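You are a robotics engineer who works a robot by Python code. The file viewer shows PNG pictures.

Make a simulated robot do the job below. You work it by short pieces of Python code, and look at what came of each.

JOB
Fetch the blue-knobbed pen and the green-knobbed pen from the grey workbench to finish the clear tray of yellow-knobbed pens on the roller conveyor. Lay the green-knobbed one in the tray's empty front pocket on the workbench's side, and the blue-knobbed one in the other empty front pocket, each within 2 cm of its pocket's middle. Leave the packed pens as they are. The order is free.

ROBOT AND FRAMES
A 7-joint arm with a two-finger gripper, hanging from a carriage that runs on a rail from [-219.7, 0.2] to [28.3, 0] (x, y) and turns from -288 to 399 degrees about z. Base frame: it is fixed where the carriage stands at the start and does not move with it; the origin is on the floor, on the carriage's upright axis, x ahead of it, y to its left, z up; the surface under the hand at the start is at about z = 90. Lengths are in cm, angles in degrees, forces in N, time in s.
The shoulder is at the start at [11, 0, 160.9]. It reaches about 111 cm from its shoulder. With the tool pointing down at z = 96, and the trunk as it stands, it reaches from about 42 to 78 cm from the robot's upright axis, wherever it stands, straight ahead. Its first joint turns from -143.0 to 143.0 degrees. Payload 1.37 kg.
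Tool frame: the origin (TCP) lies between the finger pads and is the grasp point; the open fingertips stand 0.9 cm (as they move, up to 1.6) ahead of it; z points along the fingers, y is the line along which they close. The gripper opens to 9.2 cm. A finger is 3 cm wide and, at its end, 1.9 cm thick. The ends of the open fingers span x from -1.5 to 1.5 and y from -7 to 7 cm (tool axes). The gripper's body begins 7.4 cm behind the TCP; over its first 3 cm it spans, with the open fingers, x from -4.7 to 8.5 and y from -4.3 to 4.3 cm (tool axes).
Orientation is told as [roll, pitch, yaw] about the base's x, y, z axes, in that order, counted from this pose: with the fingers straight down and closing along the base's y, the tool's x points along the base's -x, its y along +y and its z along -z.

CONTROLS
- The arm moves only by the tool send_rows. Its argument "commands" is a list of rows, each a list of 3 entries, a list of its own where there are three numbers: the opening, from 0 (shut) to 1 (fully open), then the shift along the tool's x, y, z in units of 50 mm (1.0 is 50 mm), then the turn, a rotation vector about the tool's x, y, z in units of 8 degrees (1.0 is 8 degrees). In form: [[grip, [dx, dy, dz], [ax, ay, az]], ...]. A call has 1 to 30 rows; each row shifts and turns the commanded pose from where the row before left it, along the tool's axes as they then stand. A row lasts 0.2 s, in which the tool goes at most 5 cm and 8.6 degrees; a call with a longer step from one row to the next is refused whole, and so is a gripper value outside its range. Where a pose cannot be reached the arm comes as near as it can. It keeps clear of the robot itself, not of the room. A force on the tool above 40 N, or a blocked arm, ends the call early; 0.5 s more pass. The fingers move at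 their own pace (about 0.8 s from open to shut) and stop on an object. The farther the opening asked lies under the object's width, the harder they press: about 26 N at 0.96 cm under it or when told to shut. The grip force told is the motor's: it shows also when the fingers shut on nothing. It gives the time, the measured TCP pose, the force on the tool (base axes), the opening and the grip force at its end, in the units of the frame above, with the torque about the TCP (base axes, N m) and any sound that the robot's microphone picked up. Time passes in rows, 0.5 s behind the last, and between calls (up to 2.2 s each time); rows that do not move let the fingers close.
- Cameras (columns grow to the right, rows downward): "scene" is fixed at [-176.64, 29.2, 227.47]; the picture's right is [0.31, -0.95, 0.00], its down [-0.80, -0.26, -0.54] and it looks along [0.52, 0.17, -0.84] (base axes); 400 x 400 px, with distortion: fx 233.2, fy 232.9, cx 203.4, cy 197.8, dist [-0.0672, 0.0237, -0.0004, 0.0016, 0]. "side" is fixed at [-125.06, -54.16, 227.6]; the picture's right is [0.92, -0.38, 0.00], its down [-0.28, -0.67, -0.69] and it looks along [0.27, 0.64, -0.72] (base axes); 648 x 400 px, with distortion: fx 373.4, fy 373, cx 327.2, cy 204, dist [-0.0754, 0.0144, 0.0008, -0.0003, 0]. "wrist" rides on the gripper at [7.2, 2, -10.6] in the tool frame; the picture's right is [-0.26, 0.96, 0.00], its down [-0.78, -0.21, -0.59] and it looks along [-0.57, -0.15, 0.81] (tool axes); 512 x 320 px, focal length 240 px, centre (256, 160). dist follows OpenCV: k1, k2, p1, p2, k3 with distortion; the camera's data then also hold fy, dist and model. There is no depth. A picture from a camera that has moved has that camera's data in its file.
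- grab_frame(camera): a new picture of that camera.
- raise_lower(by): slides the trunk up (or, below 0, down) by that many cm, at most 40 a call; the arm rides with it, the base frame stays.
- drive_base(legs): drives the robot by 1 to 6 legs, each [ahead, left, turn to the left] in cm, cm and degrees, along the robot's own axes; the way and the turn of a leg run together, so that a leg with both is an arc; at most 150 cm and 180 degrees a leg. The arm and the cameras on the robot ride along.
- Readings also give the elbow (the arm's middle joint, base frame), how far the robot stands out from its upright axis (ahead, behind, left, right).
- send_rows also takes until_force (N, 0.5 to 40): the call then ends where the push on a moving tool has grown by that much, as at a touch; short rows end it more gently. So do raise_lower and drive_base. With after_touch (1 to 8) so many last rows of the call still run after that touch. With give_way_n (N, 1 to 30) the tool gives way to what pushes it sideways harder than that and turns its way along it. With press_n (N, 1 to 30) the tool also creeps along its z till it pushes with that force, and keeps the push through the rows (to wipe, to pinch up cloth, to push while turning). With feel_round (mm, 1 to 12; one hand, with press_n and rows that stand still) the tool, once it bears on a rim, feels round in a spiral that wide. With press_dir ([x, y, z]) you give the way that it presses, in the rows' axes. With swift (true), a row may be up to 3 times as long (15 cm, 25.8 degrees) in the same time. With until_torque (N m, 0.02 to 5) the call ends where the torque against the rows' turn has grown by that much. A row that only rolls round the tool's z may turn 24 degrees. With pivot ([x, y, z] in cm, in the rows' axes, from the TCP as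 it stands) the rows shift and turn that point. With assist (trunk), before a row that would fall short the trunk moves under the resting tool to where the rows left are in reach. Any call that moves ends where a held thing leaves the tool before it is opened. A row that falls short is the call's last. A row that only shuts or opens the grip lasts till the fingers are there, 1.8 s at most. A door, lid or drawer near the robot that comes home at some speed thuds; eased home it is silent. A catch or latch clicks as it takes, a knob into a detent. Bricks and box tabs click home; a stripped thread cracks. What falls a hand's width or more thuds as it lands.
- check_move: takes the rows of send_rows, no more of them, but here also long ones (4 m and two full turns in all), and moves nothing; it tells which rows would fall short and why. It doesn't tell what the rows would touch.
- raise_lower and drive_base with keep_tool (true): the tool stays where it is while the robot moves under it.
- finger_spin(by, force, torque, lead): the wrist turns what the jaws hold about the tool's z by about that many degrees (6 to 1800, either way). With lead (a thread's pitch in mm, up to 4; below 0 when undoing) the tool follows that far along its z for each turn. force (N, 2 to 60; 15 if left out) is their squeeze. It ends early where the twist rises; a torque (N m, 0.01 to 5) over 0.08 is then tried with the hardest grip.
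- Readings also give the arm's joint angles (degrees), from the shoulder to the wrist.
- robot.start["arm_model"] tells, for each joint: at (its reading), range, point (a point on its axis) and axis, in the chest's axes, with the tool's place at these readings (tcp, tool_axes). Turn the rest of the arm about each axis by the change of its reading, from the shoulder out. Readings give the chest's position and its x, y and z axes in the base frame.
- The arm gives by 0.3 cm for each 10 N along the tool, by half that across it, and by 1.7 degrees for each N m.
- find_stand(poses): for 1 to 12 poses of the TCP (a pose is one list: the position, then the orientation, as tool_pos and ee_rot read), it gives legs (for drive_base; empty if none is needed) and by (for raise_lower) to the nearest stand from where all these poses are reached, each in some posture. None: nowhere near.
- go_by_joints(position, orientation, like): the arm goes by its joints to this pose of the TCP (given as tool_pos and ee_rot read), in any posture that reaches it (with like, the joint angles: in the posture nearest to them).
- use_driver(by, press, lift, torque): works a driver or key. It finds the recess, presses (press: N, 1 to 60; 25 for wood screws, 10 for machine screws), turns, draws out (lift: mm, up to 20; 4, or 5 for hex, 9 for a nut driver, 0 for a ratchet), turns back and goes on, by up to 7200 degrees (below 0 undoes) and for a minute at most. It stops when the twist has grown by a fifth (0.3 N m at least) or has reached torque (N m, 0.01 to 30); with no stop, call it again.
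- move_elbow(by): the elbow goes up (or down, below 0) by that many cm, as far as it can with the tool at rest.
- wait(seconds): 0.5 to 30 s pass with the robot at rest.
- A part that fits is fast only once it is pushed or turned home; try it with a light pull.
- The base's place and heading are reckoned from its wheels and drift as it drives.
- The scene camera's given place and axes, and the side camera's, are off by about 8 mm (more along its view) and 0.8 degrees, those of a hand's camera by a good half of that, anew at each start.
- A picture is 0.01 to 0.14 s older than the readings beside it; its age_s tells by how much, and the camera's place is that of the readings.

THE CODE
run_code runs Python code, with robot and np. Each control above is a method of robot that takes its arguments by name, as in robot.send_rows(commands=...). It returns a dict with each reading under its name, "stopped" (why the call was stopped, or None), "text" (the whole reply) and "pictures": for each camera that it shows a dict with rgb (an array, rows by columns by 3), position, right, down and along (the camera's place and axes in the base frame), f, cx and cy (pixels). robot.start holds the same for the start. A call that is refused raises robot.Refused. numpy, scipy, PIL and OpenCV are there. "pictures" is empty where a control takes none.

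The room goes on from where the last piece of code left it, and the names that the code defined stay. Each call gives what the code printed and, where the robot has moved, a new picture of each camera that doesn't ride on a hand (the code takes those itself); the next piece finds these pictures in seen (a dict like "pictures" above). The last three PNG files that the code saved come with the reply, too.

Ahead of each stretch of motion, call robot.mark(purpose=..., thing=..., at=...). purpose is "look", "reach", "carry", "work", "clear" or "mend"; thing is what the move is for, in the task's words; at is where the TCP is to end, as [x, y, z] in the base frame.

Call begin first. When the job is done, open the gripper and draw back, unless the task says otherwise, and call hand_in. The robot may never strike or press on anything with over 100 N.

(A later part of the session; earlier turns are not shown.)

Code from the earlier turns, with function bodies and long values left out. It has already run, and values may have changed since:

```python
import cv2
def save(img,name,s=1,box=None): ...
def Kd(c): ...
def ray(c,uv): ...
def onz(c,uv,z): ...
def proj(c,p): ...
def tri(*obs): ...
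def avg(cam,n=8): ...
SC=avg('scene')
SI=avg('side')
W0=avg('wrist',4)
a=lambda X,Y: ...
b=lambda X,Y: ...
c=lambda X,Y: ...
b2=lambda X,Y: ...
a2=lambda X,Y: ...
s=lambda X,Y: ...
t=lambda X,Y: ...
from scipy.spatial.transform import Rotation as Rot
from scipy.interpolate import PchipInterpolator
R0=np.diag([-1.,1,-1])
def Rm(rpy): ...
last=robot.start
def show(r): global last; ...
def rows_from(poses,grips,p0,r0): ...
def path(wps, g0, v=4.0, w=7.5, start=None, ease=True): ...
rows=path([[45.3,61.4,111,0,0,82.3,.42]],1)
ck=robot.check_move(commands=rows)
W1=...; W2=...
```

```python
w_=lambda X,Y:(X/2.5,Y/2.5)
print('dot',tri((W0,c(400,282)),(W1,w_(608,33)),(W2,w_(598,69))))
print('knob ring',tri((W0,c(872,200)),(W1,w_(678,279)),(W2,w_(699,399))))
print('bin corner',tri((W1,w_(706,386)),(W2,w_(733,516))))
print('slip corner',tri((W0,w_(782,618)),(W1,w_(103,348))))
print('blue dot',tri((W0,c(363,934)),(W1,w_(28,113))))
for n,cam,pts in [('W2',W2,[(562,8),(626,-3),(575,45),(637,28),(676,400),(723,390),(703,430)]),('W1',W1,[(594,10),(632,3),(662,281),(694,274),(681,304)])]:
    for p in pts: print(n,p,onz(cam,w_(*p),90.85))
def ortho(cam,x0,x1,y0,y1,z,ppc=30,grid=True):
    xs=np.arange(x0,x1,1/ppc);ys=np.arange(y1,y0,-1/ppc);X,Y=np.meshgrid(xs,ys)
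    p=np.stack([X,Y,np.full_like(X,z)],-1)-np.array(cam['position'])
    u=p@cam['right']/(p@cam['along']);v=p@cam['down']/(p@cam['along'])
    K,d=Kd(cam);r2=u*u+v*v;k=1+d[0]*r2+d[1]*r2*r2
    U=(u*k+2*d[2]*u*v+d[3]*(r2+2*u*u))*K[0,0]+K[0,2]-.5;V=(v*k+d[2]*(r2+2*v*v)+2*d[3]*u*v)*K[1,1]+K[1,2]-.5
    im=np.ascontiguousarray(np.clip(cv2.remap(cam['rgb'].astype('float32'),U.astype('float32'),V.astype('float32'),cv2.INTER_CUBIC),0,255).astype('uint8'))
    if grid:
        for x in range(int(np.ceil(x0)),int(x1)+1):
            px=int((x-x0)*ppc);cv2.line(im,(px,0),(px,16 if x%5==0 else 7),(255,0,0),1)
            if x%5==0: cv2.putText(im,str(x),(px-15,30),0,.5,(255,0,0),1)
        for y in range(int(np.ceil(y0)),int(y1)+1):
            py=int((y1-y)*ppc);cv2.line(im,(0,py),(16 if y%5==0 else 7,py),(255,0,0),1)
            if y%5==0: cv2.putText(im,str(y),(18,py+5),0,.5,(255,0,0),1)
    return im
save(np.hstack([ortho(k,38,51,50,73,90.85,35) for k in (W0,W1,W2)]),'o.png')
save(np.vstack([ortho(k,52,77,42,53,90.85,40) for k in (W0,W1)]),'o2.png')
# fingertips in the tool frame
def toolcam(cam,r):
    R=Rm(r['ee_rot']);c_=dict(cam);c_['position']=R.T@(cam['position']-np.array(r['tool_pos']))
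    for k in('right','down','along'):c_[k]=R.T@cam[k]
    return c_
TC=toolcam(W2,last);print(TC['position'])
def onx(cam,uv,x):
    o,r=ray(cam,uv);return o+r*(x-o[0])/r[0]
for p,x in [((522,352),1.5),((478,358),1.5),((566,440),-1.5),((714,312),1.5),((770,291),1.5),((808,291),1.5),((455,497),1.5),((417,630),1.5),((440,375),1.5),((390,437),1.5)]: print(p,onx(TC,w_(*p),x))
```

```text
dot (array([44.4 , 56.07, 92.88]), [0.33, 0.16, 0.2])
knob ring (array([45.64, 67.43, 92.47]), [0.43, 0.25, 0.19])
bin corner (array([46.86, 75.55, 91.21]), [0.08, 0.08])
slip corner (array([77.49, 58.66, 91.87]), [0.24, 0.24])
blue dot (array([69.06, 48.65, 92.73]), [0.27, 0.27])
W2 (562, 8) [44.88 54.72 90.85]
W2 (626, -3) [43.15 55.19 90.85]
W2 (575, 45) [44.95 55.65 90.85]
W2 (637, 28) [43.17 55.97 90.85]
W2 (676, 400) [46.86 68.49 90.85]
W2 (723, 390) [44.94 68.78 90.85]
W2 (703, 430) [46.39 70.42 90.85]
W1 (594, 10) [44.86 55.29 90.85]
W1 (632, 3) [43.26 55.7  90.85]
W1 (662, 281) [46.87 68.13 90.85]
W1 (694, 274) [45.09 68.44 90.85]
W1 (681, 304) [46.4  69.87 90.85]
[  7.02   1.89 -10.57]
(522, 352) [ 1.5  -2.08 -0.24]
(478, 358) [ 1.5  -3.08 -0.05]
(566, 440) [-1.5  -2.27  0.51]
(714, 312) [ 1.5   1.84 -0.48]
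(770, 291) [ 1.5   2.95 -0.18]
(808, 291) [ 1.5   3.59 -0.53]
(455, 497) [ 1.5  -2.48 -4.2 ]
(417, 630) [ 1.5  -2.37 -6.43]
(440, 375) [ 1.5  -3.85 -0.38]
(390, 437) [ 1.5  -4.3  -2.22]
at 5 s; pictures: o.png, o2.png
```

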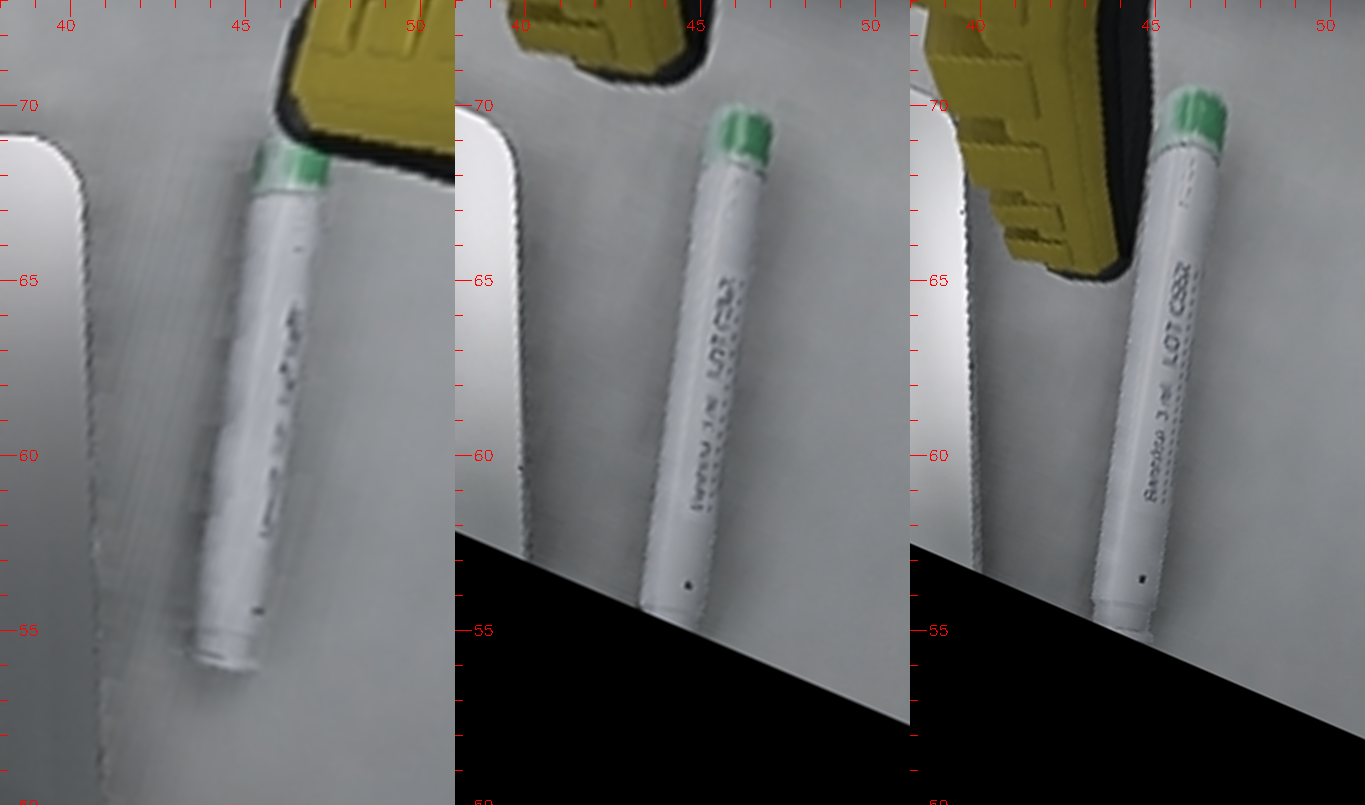

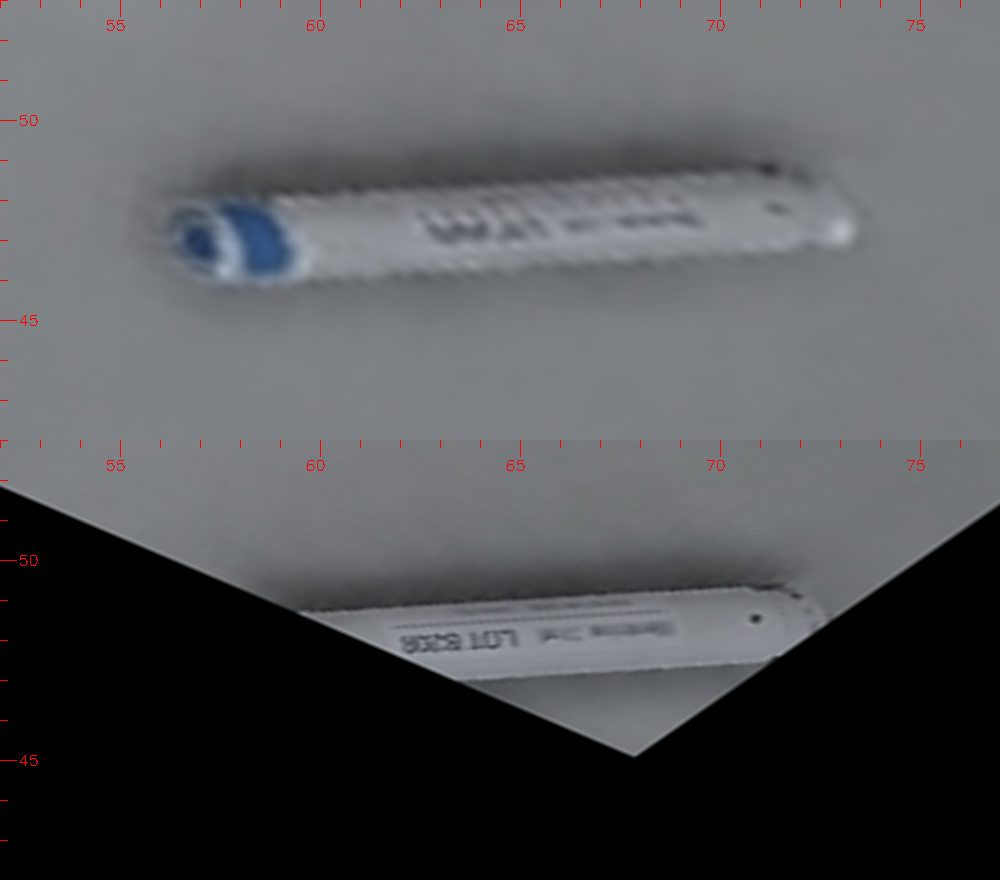

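```python
R_W0=robot.start; R_W2=last
R_W1={'tool_pos':[45.38,61.4,110.87],'ee_rot':[0.3,0,82.0]}
for k,r in((W0,R_W0),(W1,R_W1),(W2,R_W2)):
    q=toolcam(k,r);print(q['position'],np.round(q['along'],4).tolist())
def gam(im,g=.6): return 255*(np.clip(im,0,255)/255)**g
save(gam(W0['rgb']),'w0.png',3.5)
save(gam(W2['rgb']),'w2.png',7,(150,90,370,230))
```

```text
[  7.02   1.99 -10.58] [-0.5664, -0.156, 0.8092]
[  7.27   1.92 -10.61] [-0.5715, -0.1546, 0.806]
[  7.02   1.89 -10.57] [-0.5705, -0.1552, 0.8066]
at 5 s; pictures: w0.png, w2.png
```

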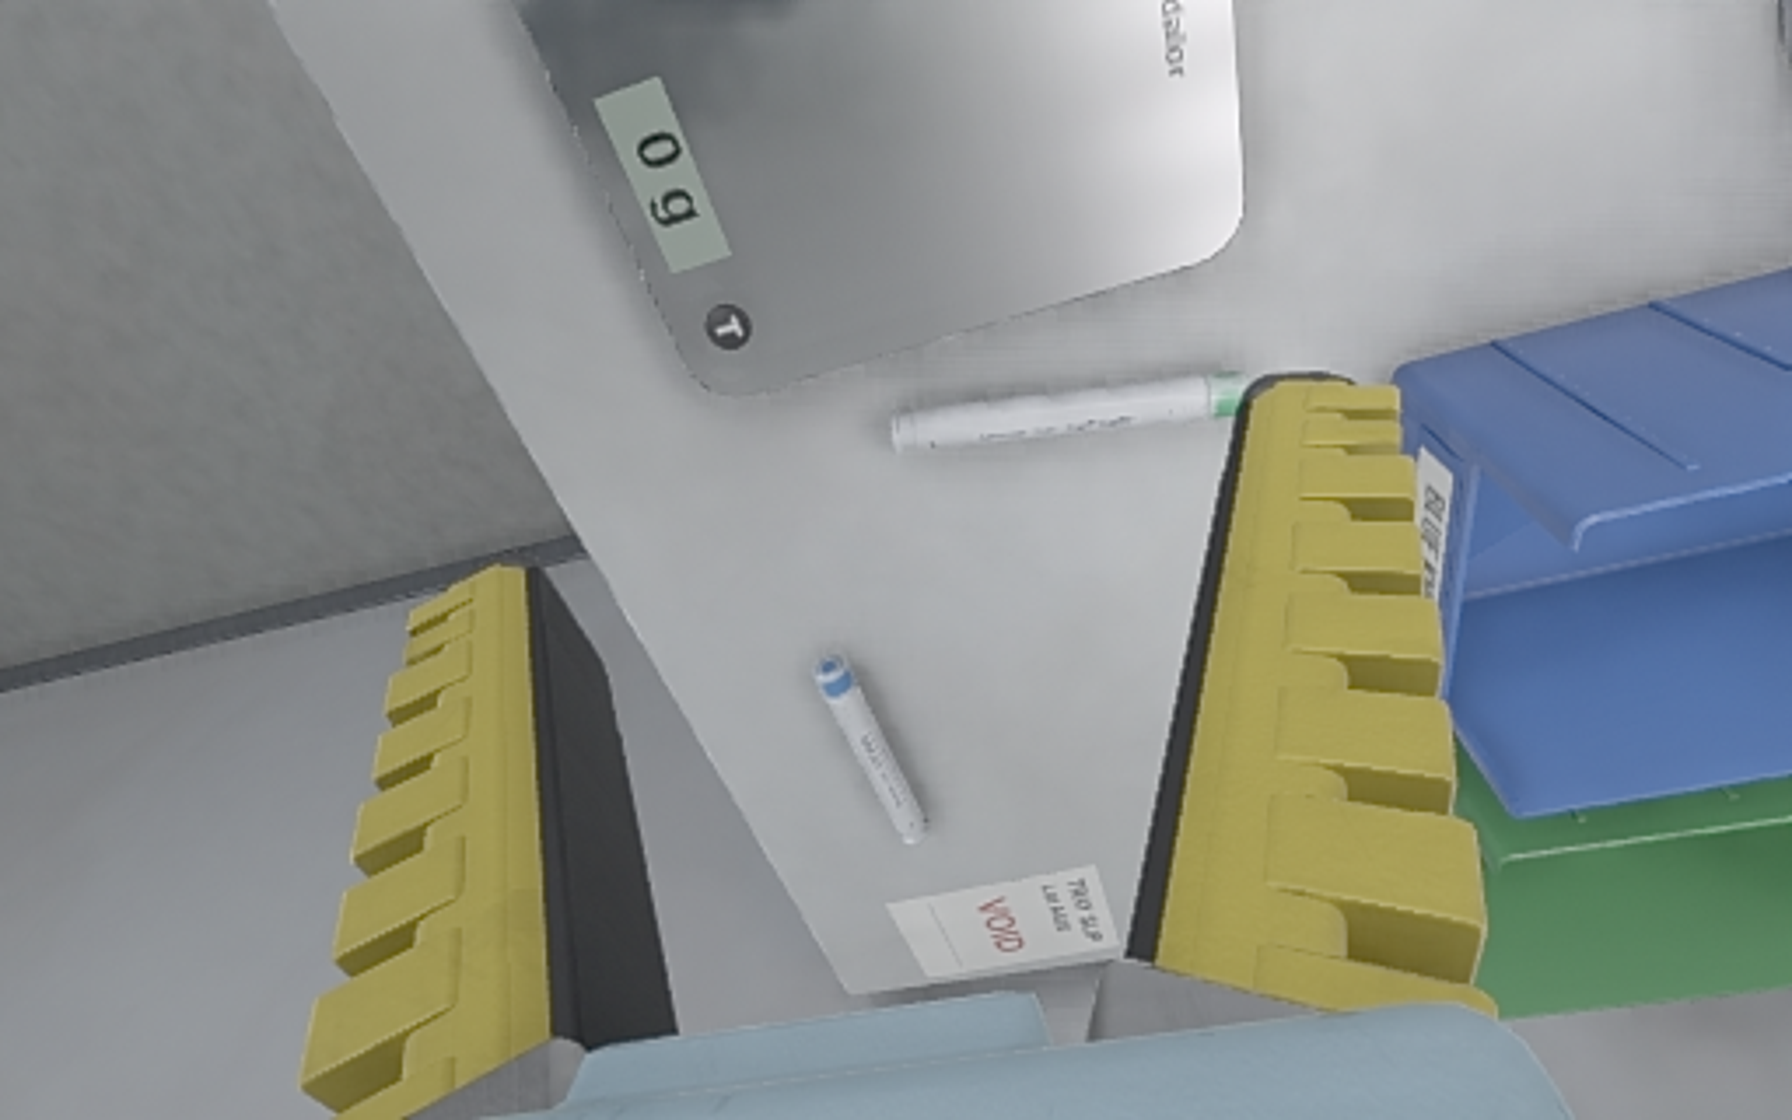

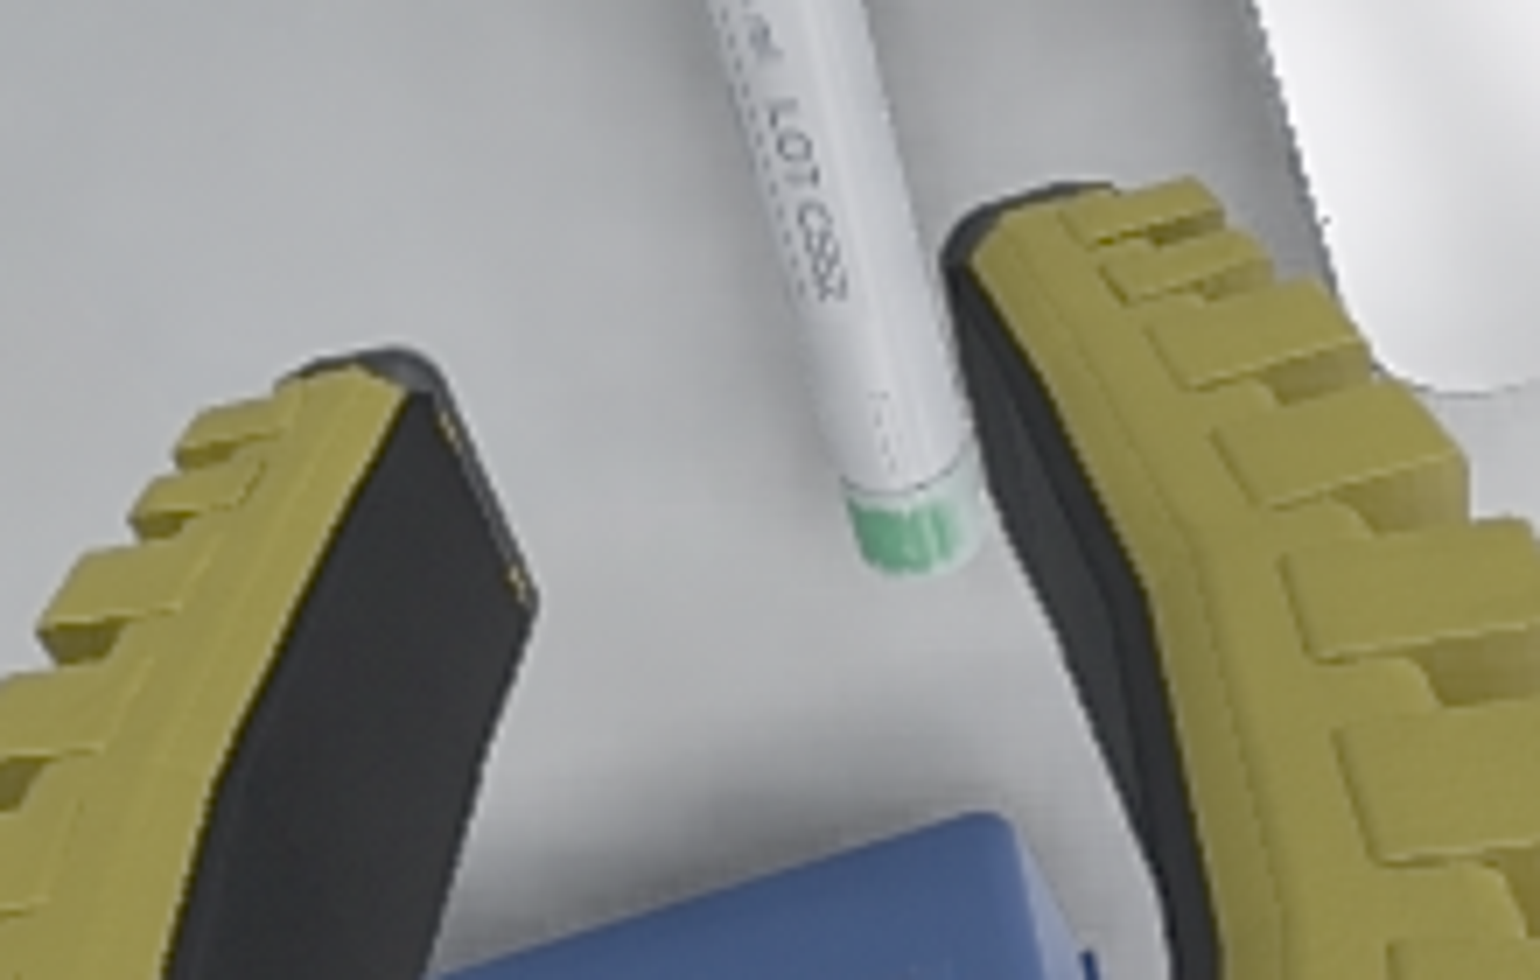

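```python
from scipy.optimize import least_squares
def corr(cam,x):
    M=np.stack([cam['right'],cam['down'],cam['along']],1);c_=dict(cam)
    c_['position']=cam['position']+M@x[:3];M2=M@Rot.from_rotvec(x[3:6],degrees=True).as_matrix()
    c_['right'],c_['down'],c_['along']=M2.T;return c_
TC=dict(W2);TC.update(position=np.array([7.15,1.95,-10.6]),right=np.array([-.263,.9648,0]),along=np.array([-.569,-.1551,.8076]));TC['down']=np.cross(TC['along'],TC['right'])
e=lambda X,Y:(150+X/7,90+Y/7);h=lambda X,Y:(X/3.5,Y/3.5)
pts=[[(W0,c(400,282)),(W1,w_(608,33)),(W2,w_(598,69))],
[(W0,h(1095,866)),(W1,w_(103,348))],
[(W0,c(363,934)),(W1,w_(28,113))],
[(W0,h(1176,77)),(W1,w_(919,174)),(W2,w_(1051,267))],
[(W0,h(1422,446)),(W1,w_(680,423)),(W2,w_(700,577))],
[(W0,h(1451,477)),(W1,w_(684,450)),(W2,w_(704,629))],
[(W0,h(1577,548)),(W1,w_(714,535))],
[(W0,c(741,241)),(W1,w_(657,224)),(W2,w_(673,332))],
[(W0,c(480,270)),(W1,w_(621,85)),(W2,w_(623,146))]]
sym=[(e(37,633),e(1368,350)),(e(130,520),e(1272,262)),(e(175,455),e(1223,212)),(e(412,393),e(967,260)),(e(215,785),e(1148,595)),(h(334,960),h(1453,750)),(h(352,860),h(1442,660)),(h(373,778),h(1423,572)),(h(385,708),h(1414,498)),(h(301,1085),h(1484,927))]
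for l,r_ in sym: print(onx(TC,l,1.5),onx(TC,r_,1.5))
def res(x):
    o=list(x[:3]/.35)+list(x[3:6]/.35)
    for ob in pts:
        ob2=[(corr(k,x),uv) for k,uv in ob];p,_=tri(*ob2)
        for k,uv in ob2:o+=list((proj(k,p)[0]-uv)/1.0)
    T=corr(TC,x)
    for l,r_ in sym:
        A=onx(T,l,x[6]);B=onx(T,r_,x[6]);o+=[(A[1]+B[1])/.15,(A[2]-B[2])/.15]
    A=onx(T,e(412,393),x[6]);B=onx(T,e(535,615),-x[6]);o+=list((A-B)[1:]/.15)+[(x[6]-1.45)/.1]
    return np.array(o)
f=least_squares(res,np.r_[np.zeros(6),1.45],loss='soft_l1',diff_step=None,x_scale=1,jac='3-point');X=f.x;print(X,f.cost,res(X))
for ob in pts: print(tri(*[(corr(k,X),uv) for k,uv in ob]))
T=corr(TC,X)
for p,x in [(e(412,393),1),(e(535,615),-1),(e(400,348),1),(e(280,385),1),(e(175,455),1),(e(205,408),1)]: print(onx(T,p,x*X[6]))
```

```text
[ 1.5  -4.28 -2.45] [ 1.5   4.04 -2.56]
[ 1.5  -3.98 -1.35] [ 1.5   3.8  -1.42]
[ 1.5  -3.86 -0.61] [ 1.5   3.67 -0.67]
[ 1.5  -2.03 -0.53] [ 1.5   1.99 -0.51]
[ 1.5  -2.54 -4.22] [ 1.5   2.49 -4.21]
[ 1.5  -4.73 -6.71] [ 1.5   4.64 -6.46]
[ 1.5  -5.2  -5.62] [ 1.5   4.99 -5.6 ]
[ 1.5  -5.6  -4.52] [ 1.5   5.35 -4.54]
[ 1.5  -6.13 -3.32] [ 1.5   5.78 -3.46]
[ 1.5  -4.37 -7.76] [ 1.5   4.16 -7.76]
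[ 0.1  -0.22 -0.15 -0.04  0.37 -0.16  1.26] 9.086272434170533 [ 0.29 -0.64 -0.43 -0.12  1.04 -0.45 -0.15 -0.02  0.47  0.37 -0.74 -0.14
 -0.17 -0.09  0.05  0.26  0.03  0.   -0.01 -0.08 -0.01  0.01 -0.13  0.21
  0.14 -0.28 -0.15 -0.39  0.17 -0.22 -0.62  0.65  0.22 -0.08 -0.23 -0.34
  0.09  0.27 -0.3  -0.17 -0.02  0.25  0.02  0.02  0.65 -0.07 -0.95  0.05
  0.03  0.04  1.03  0.26 -1.54 -0.43 -0.43  0.49  0.03  0.1  -0.01  0.04
  0.91 -0.36  0.67 -0.2   0.51 -1.85 -0.28 -0.31 -0.45 -0.05 -0.95  0.63
 -0.43  0.08 -0.71 -1.32 -1.91]
(array([44.2 , 56.09, 92.68]), [0.02, 0.06, 0.05])
(array([77.78, 59.01, 91.48]), [0.04, 0.04])
(array([68.81, 48.93, 92.75]), [0.01, 0.01])
(array([33.16, 66.88, 92.65]), [0.0, 0.02, 0.02])
(array([48.25, 74.97, 94.51]), [0.06, 0.04, 0.09])
(array([48.19, 74.81, 97.04]), [0.03, 0.05, 0.03])
(array([ 47.3 ,  75.28, 103.  ]), [0.03, 0.03])
(array([45.29, 64.31, 92.64]), [0.01, 0.08, 0.08])
(array([44.43, 58.08, 92.64]), [0.01, 0.12, 0.11])
[ 1.26 -2.1   0.26]
[-1.26 -1.99  0.46]
[ 1.26 -2.33  1.02]
[ 1.26 -3.34  0.88]
[ 1.26 -4.05  0.15]
[ 1.26 -3.98  0.79]
at 5 s; pictures: none, as the robot has not moved
```

```python
ims=[ortho(corr(k,X),39,50,52,72,91.85,40) for k in (W0,W1,W2)]
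save(np.hstack(ims),'o.png')
C2=corr(W2,X)
for p in [(562,8),(575,45),(637,28),(676,400),(723,390),(703,430)]: print(p,onz(C2,w_(*p),91.85))
for p in [(222,660),(370,950)]: print(onz(corr(W0,X),c(*p),91.85))
```

```text
(562, 8) [44.51 54.56 91.85]
(575, 45) [44.57 55.44 91.85]
(637, 28) [42.87 55.74 91.85]
(676, 400) [46.32 67.64 91.85]
(723, 390) [44.49 67.91 91.85]
(703, 430) [45.85 69.48 91.85]
[55.86 47.8  91.85]
[70.97 48.65 91.85]
at 5 s; pictures: o.png
```

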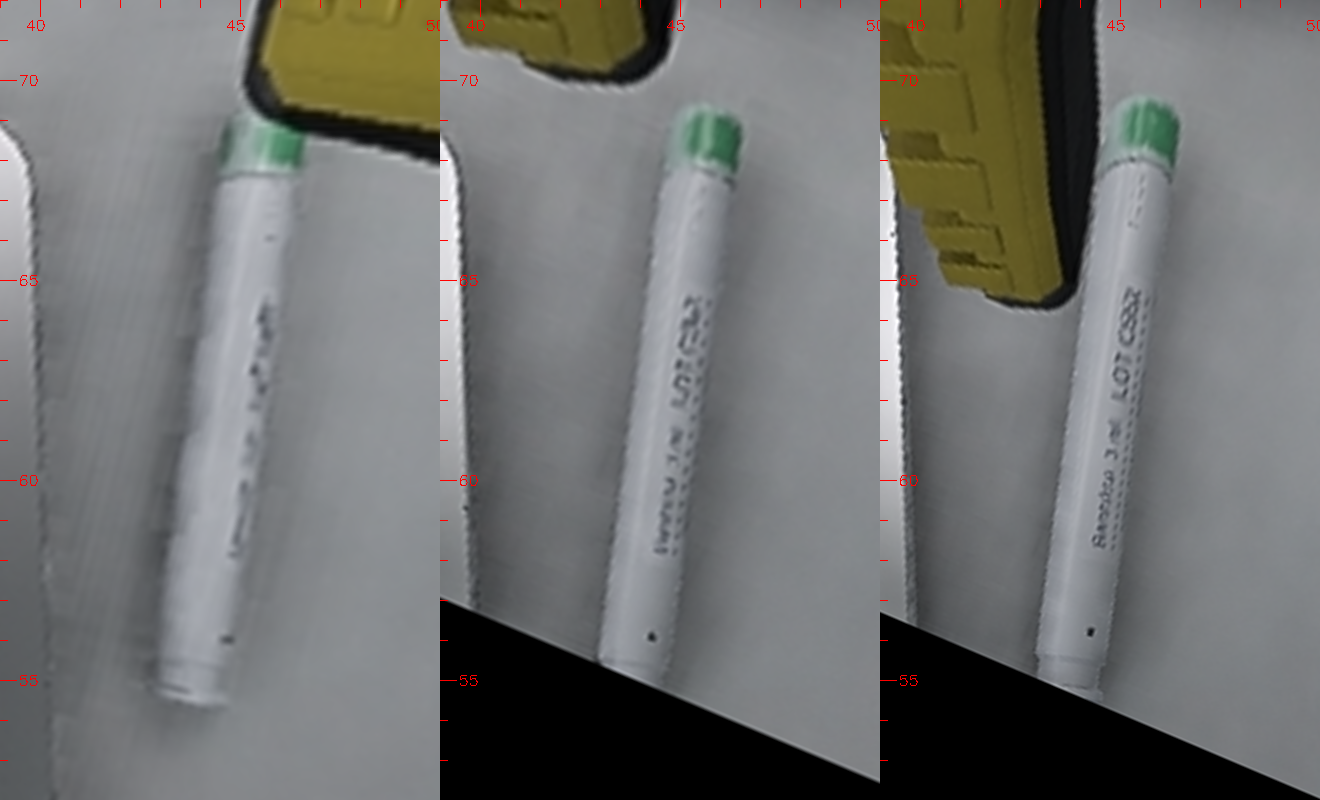

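```python
robot.mark(purpose='reach',thing='green-knobbed pen',at=[44.7,61.75,92.5])
rows=path([[44.7,61.75,94,0,0,82.3,.42]],.42,v=2.5)
print(robot.check_move(commands=rows+[[.42,[0,0,.5],[0,0,0]]])['text'])
show(robot.send_rows(commands=rows))
rows=[[.42,[0,0,.05],[0,0,0]]]*10+[[.42,[0,0,-.04],[0,0,0]]]
show(robot.send_rows(commands=rows,until_force=2.5,after_touch=1))
W3=avg('wrist',2);R_W3=last;save(W3['rgb'],'w.png',2.5)
```

```text
every row is in reach
stopped None
clock 6.4
tool_pos [44.66, 61.92, 93.97]
ee_rot [-0.1, -0.1, 82.3]
contact_force [0.2, -0.5, 0.2]
torque [0.04, -0.01, -0.04]
finger_gap 4.01
finger_force 2.4
joint angles [-48.3, 27.2, -8.9, 0.7, -2.6, -28.2, -16.2]
elbow [35.67, 41.72, 126.19]
robot x, y, heading [0.03, -0.24, -0.0]
stands out [50.7, 14.0, 68.5, 10.9]
chest position [-0.0, 0.01, 141.51]
stopped stopped in row 11: the force on the tool changed by as much as was asked; the commanded pose now lies on the row's line, as far along as the tool got
clock 9.1
tool_pos [44.68, 61.8, 91.54]
ee_rot [-0.1, 0.0, 82.3]
contact_force [-0.5, -0.1, 1.3]
torque [-0.01, 0.01, -0.01]
finger_gap 4.01
finger_force 2.7
joint angles [-58.5, 26.5, -2.0, 0.7, -0.8, -27.5, -19.8]
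elbow [34.68, 42.89, 124.42]
robot x, y, heading [0.03, -0.24, -0.0]
stands out [50.9, 14.0, 68.5, 10.6]
chest position [-0.01, 0.01, 141.55]
at 9 s; pictures: scene, side, w.png
```

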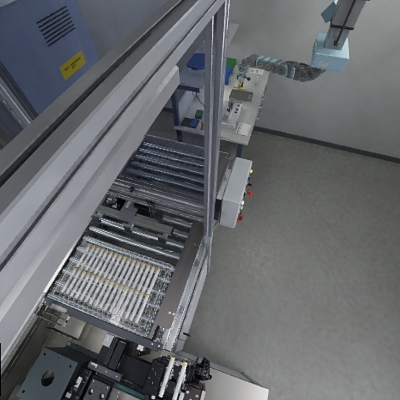

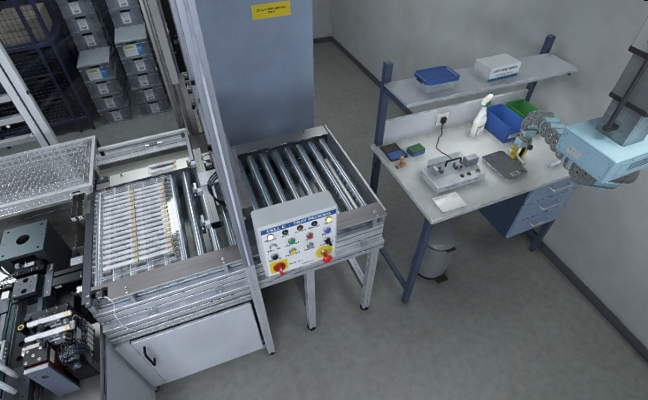

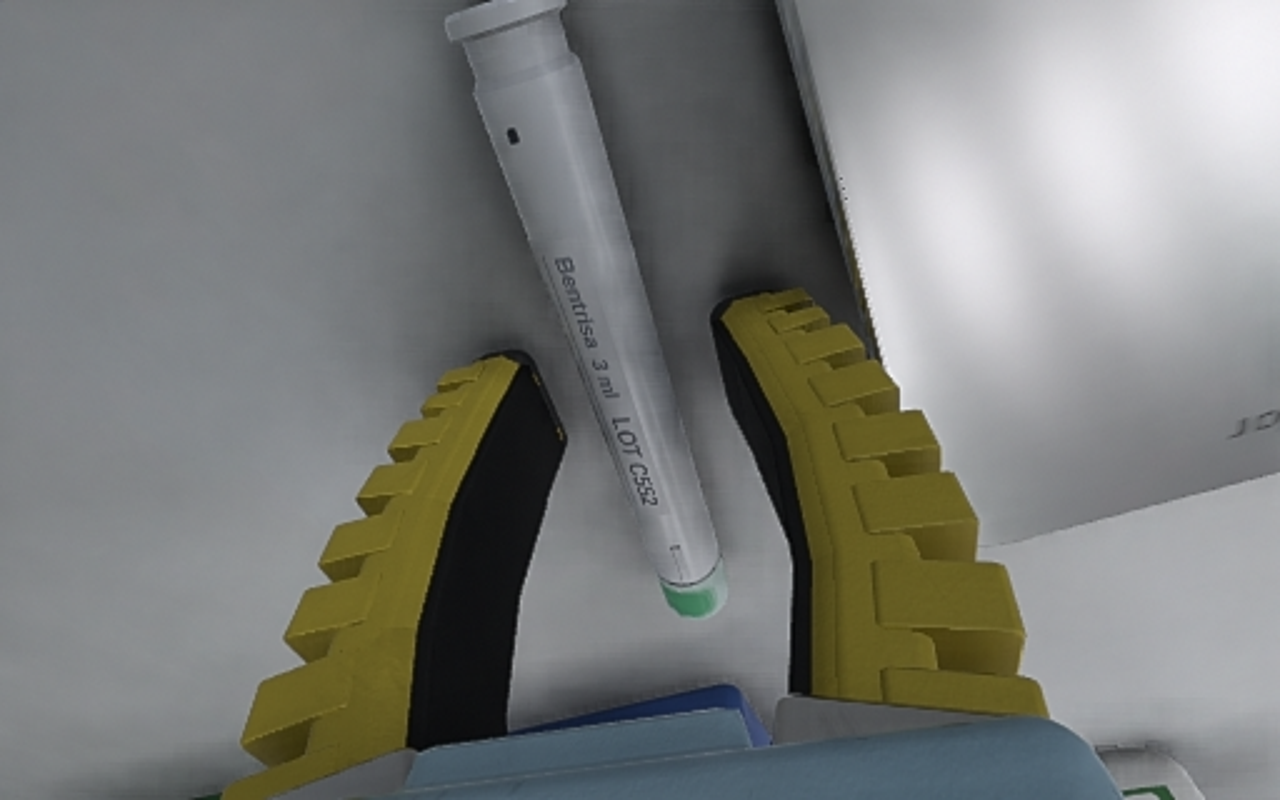

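```python
pts[0].append((W3,w_(513,135)));pts[7].append((W3,w_(652,506)));pts[8].append((W3,w_(563,258)));pts[3].append((W3,w_(1229,429)))
f=least_squares(res,X,loss='soft_l1',jac='3-point');X=f.x;print(X,f.cost,res(X))
for ob in pts: print(tri(*[(corr(k,X),uv) for k,uv in ob]))
print([toolcam(W3,R_W3)[k] for k in('position','along')])
T=corr(TC,X)
for z in (0,.35,.7):
    print(z,[onz(T,w_(*p),z) for p in [(446,20),(564,-10),(475,92),(579,58),(659,577),(722,557),(700,616)]])
```

```text
[ 0.01 -0.13 -0.04  0.35  0.6  -0.23  1.32] 16.691567404344557 [ 0.02 -0.36 -0.1   1.    1.71 -0.65 -0.33 -0.21  0.56  0.94 -0.12 -0.77
 -1.84  0.55 -0.24 -0.12  0.07  0.36 -0.13 -0.01  0.18  0.25 -0.32 -0.08
 -0.18  0.66  0.27 -0.85 -0.33  0.6  -0.49 -0.4   0.11  0.21 -0.42  0.42
 -0.09 -0.09 -0.29  0.05  0.3   0.02 -0.6  -0.31 -0.02  0.51 -0.12 -0.1
  1.    0.33 -0.12 -0.48 -2.17  0.37 -0.04 -0.03  1.39  0.9  -0.58 -0.86
 -2.71 -0.47 -0.62  0.44 -0.15  0.02 -0.17 -0.06  0.64 -0.41  0.31 -0.19
  0.22 -1.7  -0.49 -0.21 -0.6  -0.01 -1.01  0.61 -0.78  0.23 -0.2  -2.91
 -1.3 ]
(array([44.23, 56.12, 92.31]), [0.06, 0.1, 0.05, 0.07])
(array([78.51, 59.18, 90.62]), [0.06, 0.06])
(array([69.59, 48.85, 91.8 ]), [0.03, 0.03])
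(array([33.08, 66.92, 92.44]), [0.04, 0.07, 0.07, 0.03])
(array([48.24, 75.08, 94.26]), [0.08, 0.04, 0.06])
(array([48.19, 74.91, 96.82]), [0.01, 0.04, 0.03])
(array([ 47.29,  75.35, 102.82]), [0.06, 0.06])
(array([45.24, 64.38, 92.4 ]), [0.02, 0.13, 0.04, 0.13])
(array([44.42, 58.13, 92.37]), [0.01, 0.18, 0.07, 0.12])
[array([  7.14,   2.08, -10.71]), array([-0.57, -0.15,  0.81])]
0 [array([ 7.38, -0.9 ,  0.  ]), array([7.28, 0.92, 0.  ]), array([ 6.38, -0.88,  0.  ]), array([6.41, 0.86, 0.  ]), array([-6.08, -0.91,  0.  ]), array([-5.7 ,  0.93,  0.  ]), array([-8.14, -0.17,  0.  ])]
0.35 [array([ 7.38, -1.  ,  0.35]), array([7.28, 0.88, 0.35]), array([ 6.35, -0.97,  0.35]), array([6.38, 0.82, 0.35]), array([-6.52, -1.  ,  0.35]), array([-6.13,  0.89,  0.35]), array([-8.65, -0.24,  0.35])]
0.7 [array([ 7.39, -1.09,  0.7 ]), array([7.28, 0.85, 0.7 ]), array([ 6.32, -1.07,  0.7 ]), array([6.35, 0.78, 0.7 ]), array([-6.96, -1.1 ,  0.7 ]), array([-6.56,  0.85,  0.7 ]), array([-9.16, -0.31,  0.7 ])]
at 9 s; pictures: none, as the robot has not moved
```

```python
G=.11
show(robot.send_rows(commands=[[.42,[0,0,-.04],[0,0,0]],[G,[0,0,0],[0,0,0]]]))
W4=avg('wrist',2);R_W4=last;save(W4['rgb'],'w.png',2.5)
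if 1.3<last['finger_gap']<2.0 and last['finger_force']>8:
    robot.mark(purpose='carry',thing='green-knobbed pen',at=[-157,61,98])
    show(robot.raise_lower(by=8))
    W5=avg('wrist',2);R_W5=last;save(W5['rgb'],'w2.png',2.5)
```

```text
stopped None
clock 10.1
tool_pos [44.63, 61.7, 91.77]
ee_rot [-0.1, 0.0, 82.3]
contact_force [0.6, 0.5, 0.5]
torque [0.02, 0.0, 0.01]
finger_gap 1.51
finger_force 13.3
joint angles [-63.1, 25.7, 1.1, 2.3, 0.5, -28.7, -21.4]
elbow [34.1, 42.51, 123.57]
robot x, y, heading [0.03, -0.24, -0.0]
stands out [51.0, 14.0, 68.5, 10.4]
chest position [-0.01, 0.01, 141.52]
stopped None
clock 11.6
tool_pos [44.77, 61.77, 99.67]
ee_rot [-0.1, 0.0, 82.3]
contact_force [0.4, -0.1, -0.6]
torque [0.01, 0.02, 0.01]
finger_gap 1.51
finger_force 12.7
joint angles [-63.1, 26.0, 1.2, 1.7, 0.5, -28.2, -21.5]
elbow [33.95, 42.99, 131.84]
robot x, y, heading [0.03, -0.24, -0.0]
stands out [51.0, 14.0, 68.5, 10.4]
chest position [0.14, 0.0, 149.52]
at 12 s; pictures: scene, side, w.png, w2.png
```

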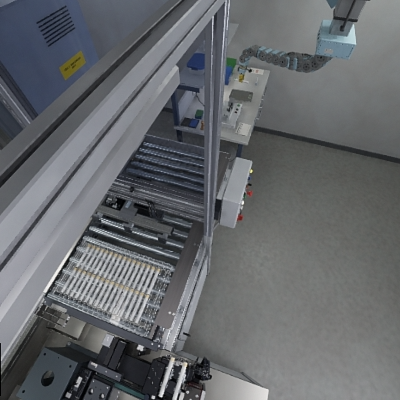

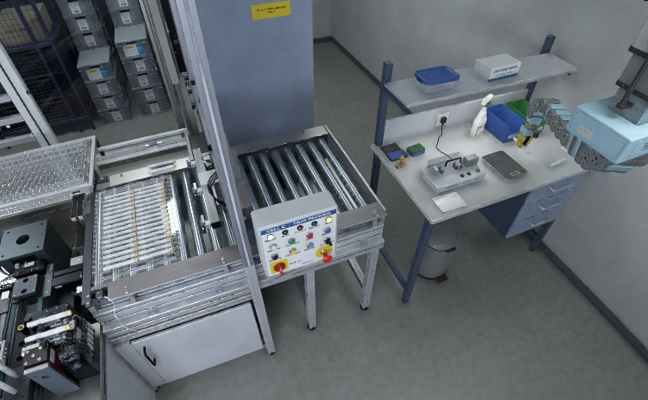

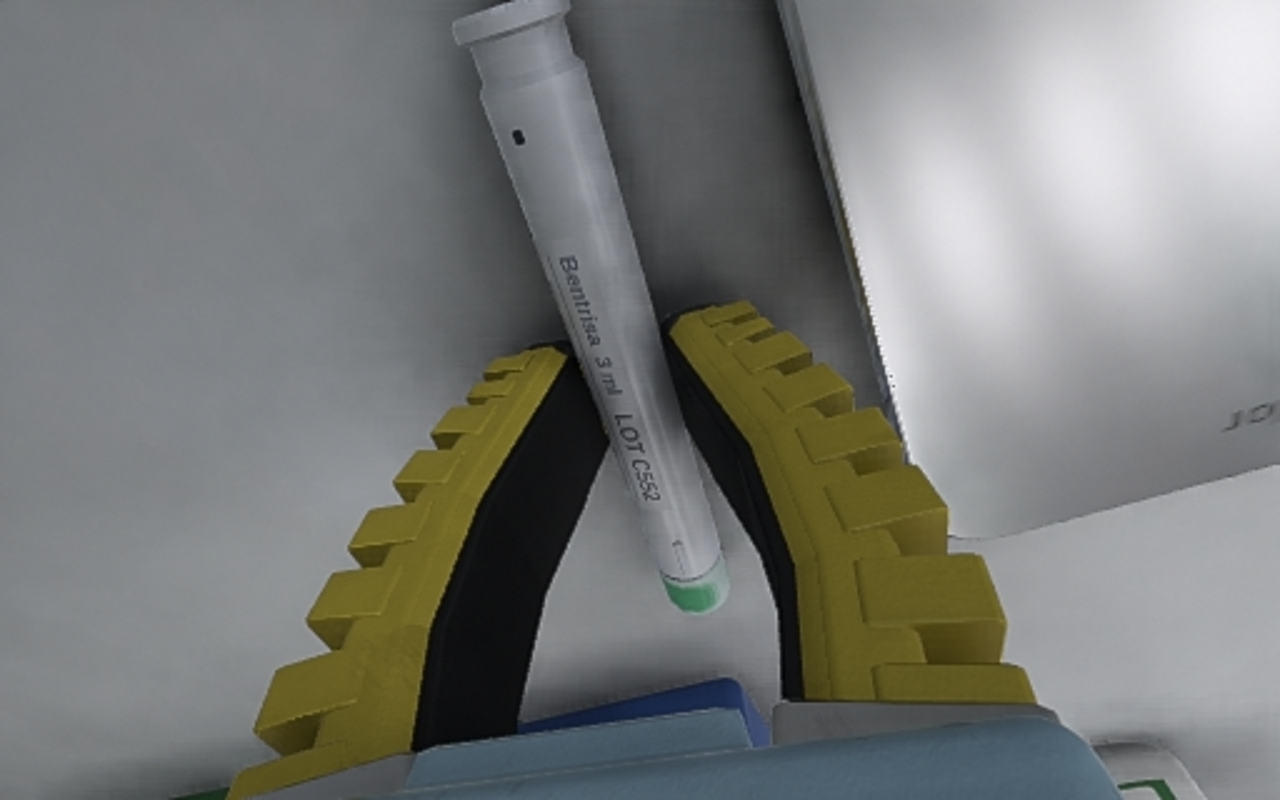

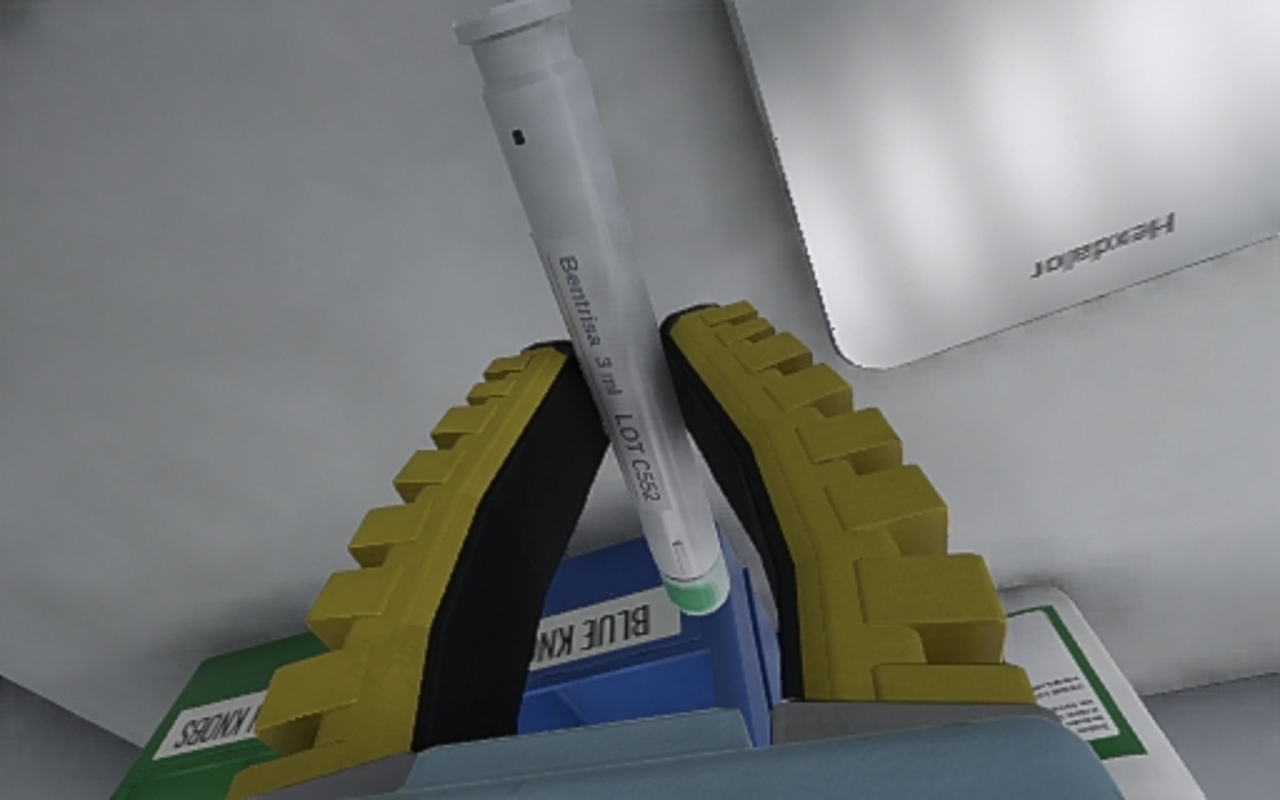

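```python
def arc(cx,b0,b1,r0,r1,z0,z1,y0,y1,g0,g1=None,n=4,zf=lambda t:t):
    g1=g0 if g1 is None else g1;o=[]
    for t_ in np.linspace(0,1,n+1)[1:]:
        B=np.radians(b0+(b1-b0)*t_);r=r0+(r1-r0)*t_
        o.append([cx+r*np.cos(B),r*np.sin(B),z0+(z1-z0)*zf(t_),0,0,y0+(y1-y0)*t_,g0+(g1-g0)*t_])
    return o
rows=path(arc(11,61.3,5,70.4,58,99.7,108,82.3,26,G),G,v=4.5)
ck=robot.check_move(commands=rows);print(len(rows),ck['text'])
if 'every row' in ck['text']:
    show(robot.send_rows(commands=rows))
    save(avg('wrist',1)['rgb'],'w.png',2)
```

```text
16 would fall short: row 15, 16 (row 15: joint 3, 6 at its end (1 is at the shoulder); short by 4.1 cm and 4.0 degrees; the last pose is in reach with the trunk moved by 5.0 cm; with assist the robot looks for a place from which the rows are in reach)
at 12 s; pictures: scene, side
```

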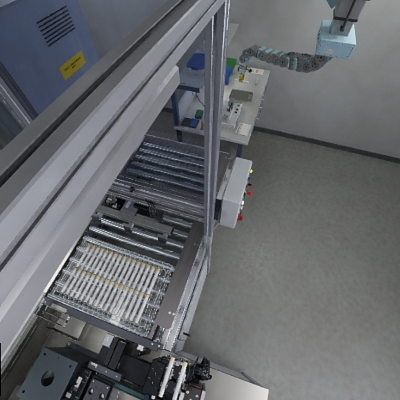

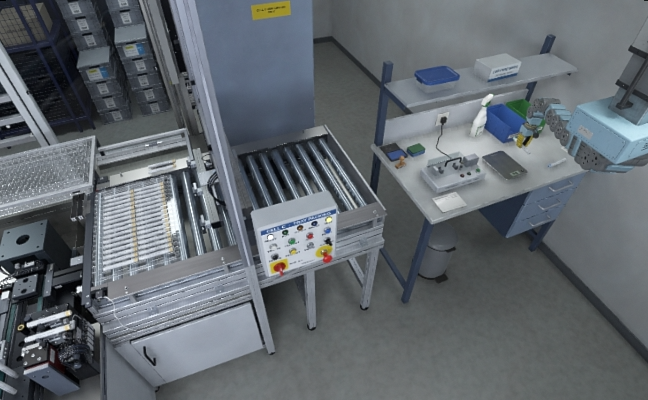

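```python
rows=path(arc(11,61.3,5,70.4,61,99.7,104,82.3,26,G),G,v=4.5)
ck=robot.check_move(commands=rows);print(len(rows),ck['text'])
if 'every row' in ck['text']:
    show(robot.send_rows(commands=rows))
    save(avg('wrist',1)['rgb'],'w.png',2)
```

```text
16 every row is in reach
stopped None
clock 15.2
tool_pos [71.89, 5.41, 104.31]
ee_rot [-0.1, 0.1, 26.4]
contact_force [-0.8, -0.7, 0.8]
torque [0.01, 0.04, 0.01]
finger_gap 1.51
finger_force 12.3
joint angles [-43.0, 15.5, 30.9, 13.8, 41.6, -38.1, -16.8]
elbow [49.51, 1.73, 127.44]
robot x, y, heading [0.03, -0.24, -0.0]
stands out [77.9, 14.0, 16.3, 10.9]
chest position [0.15, 0.0, 149.55]
at 15 s; pictures: scene, side, w.png
```

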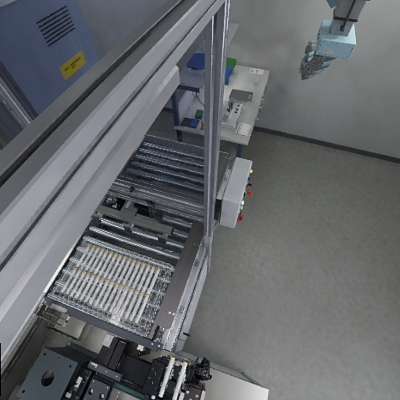

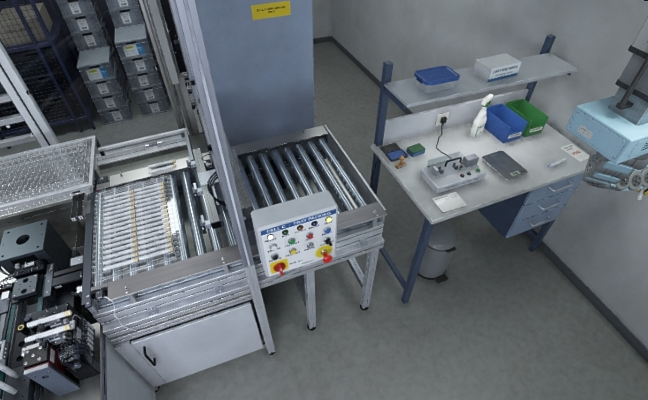

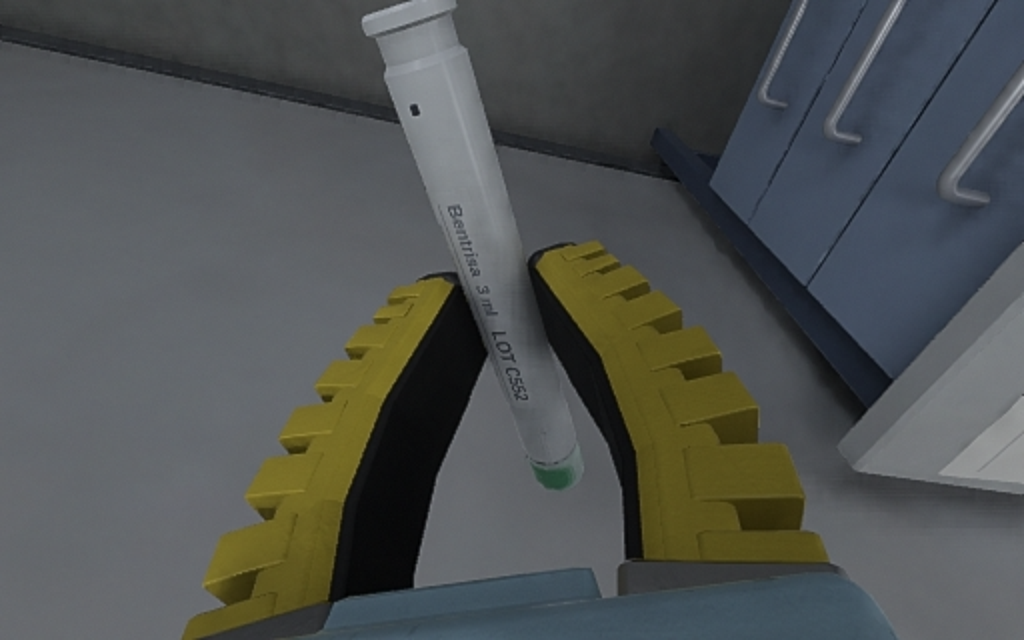

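```python
save(SC['rgb'],'a.png',8,(130,320,280,400))
save(SI['rgb'],'b.png',8,(0,270,160,400))
print(tri((SC,t(553,1095)),(SI,s(172,818))),tri((SC,t(518,1080)),(SI,s(170,782))),tri((SC,t(806,1168)),(SI,s(255,995))))
```

```text
(array([-187.48,   34.46,  105.42]), [1.11, 1.11]) (array([-187.31,   39.78,  106.76]), [1.21, 1.21]) (array([-180.04,    1.28,  108.1 ]), [4.2, 4.2])
at 15 s; pictures: a.png, b.png
```

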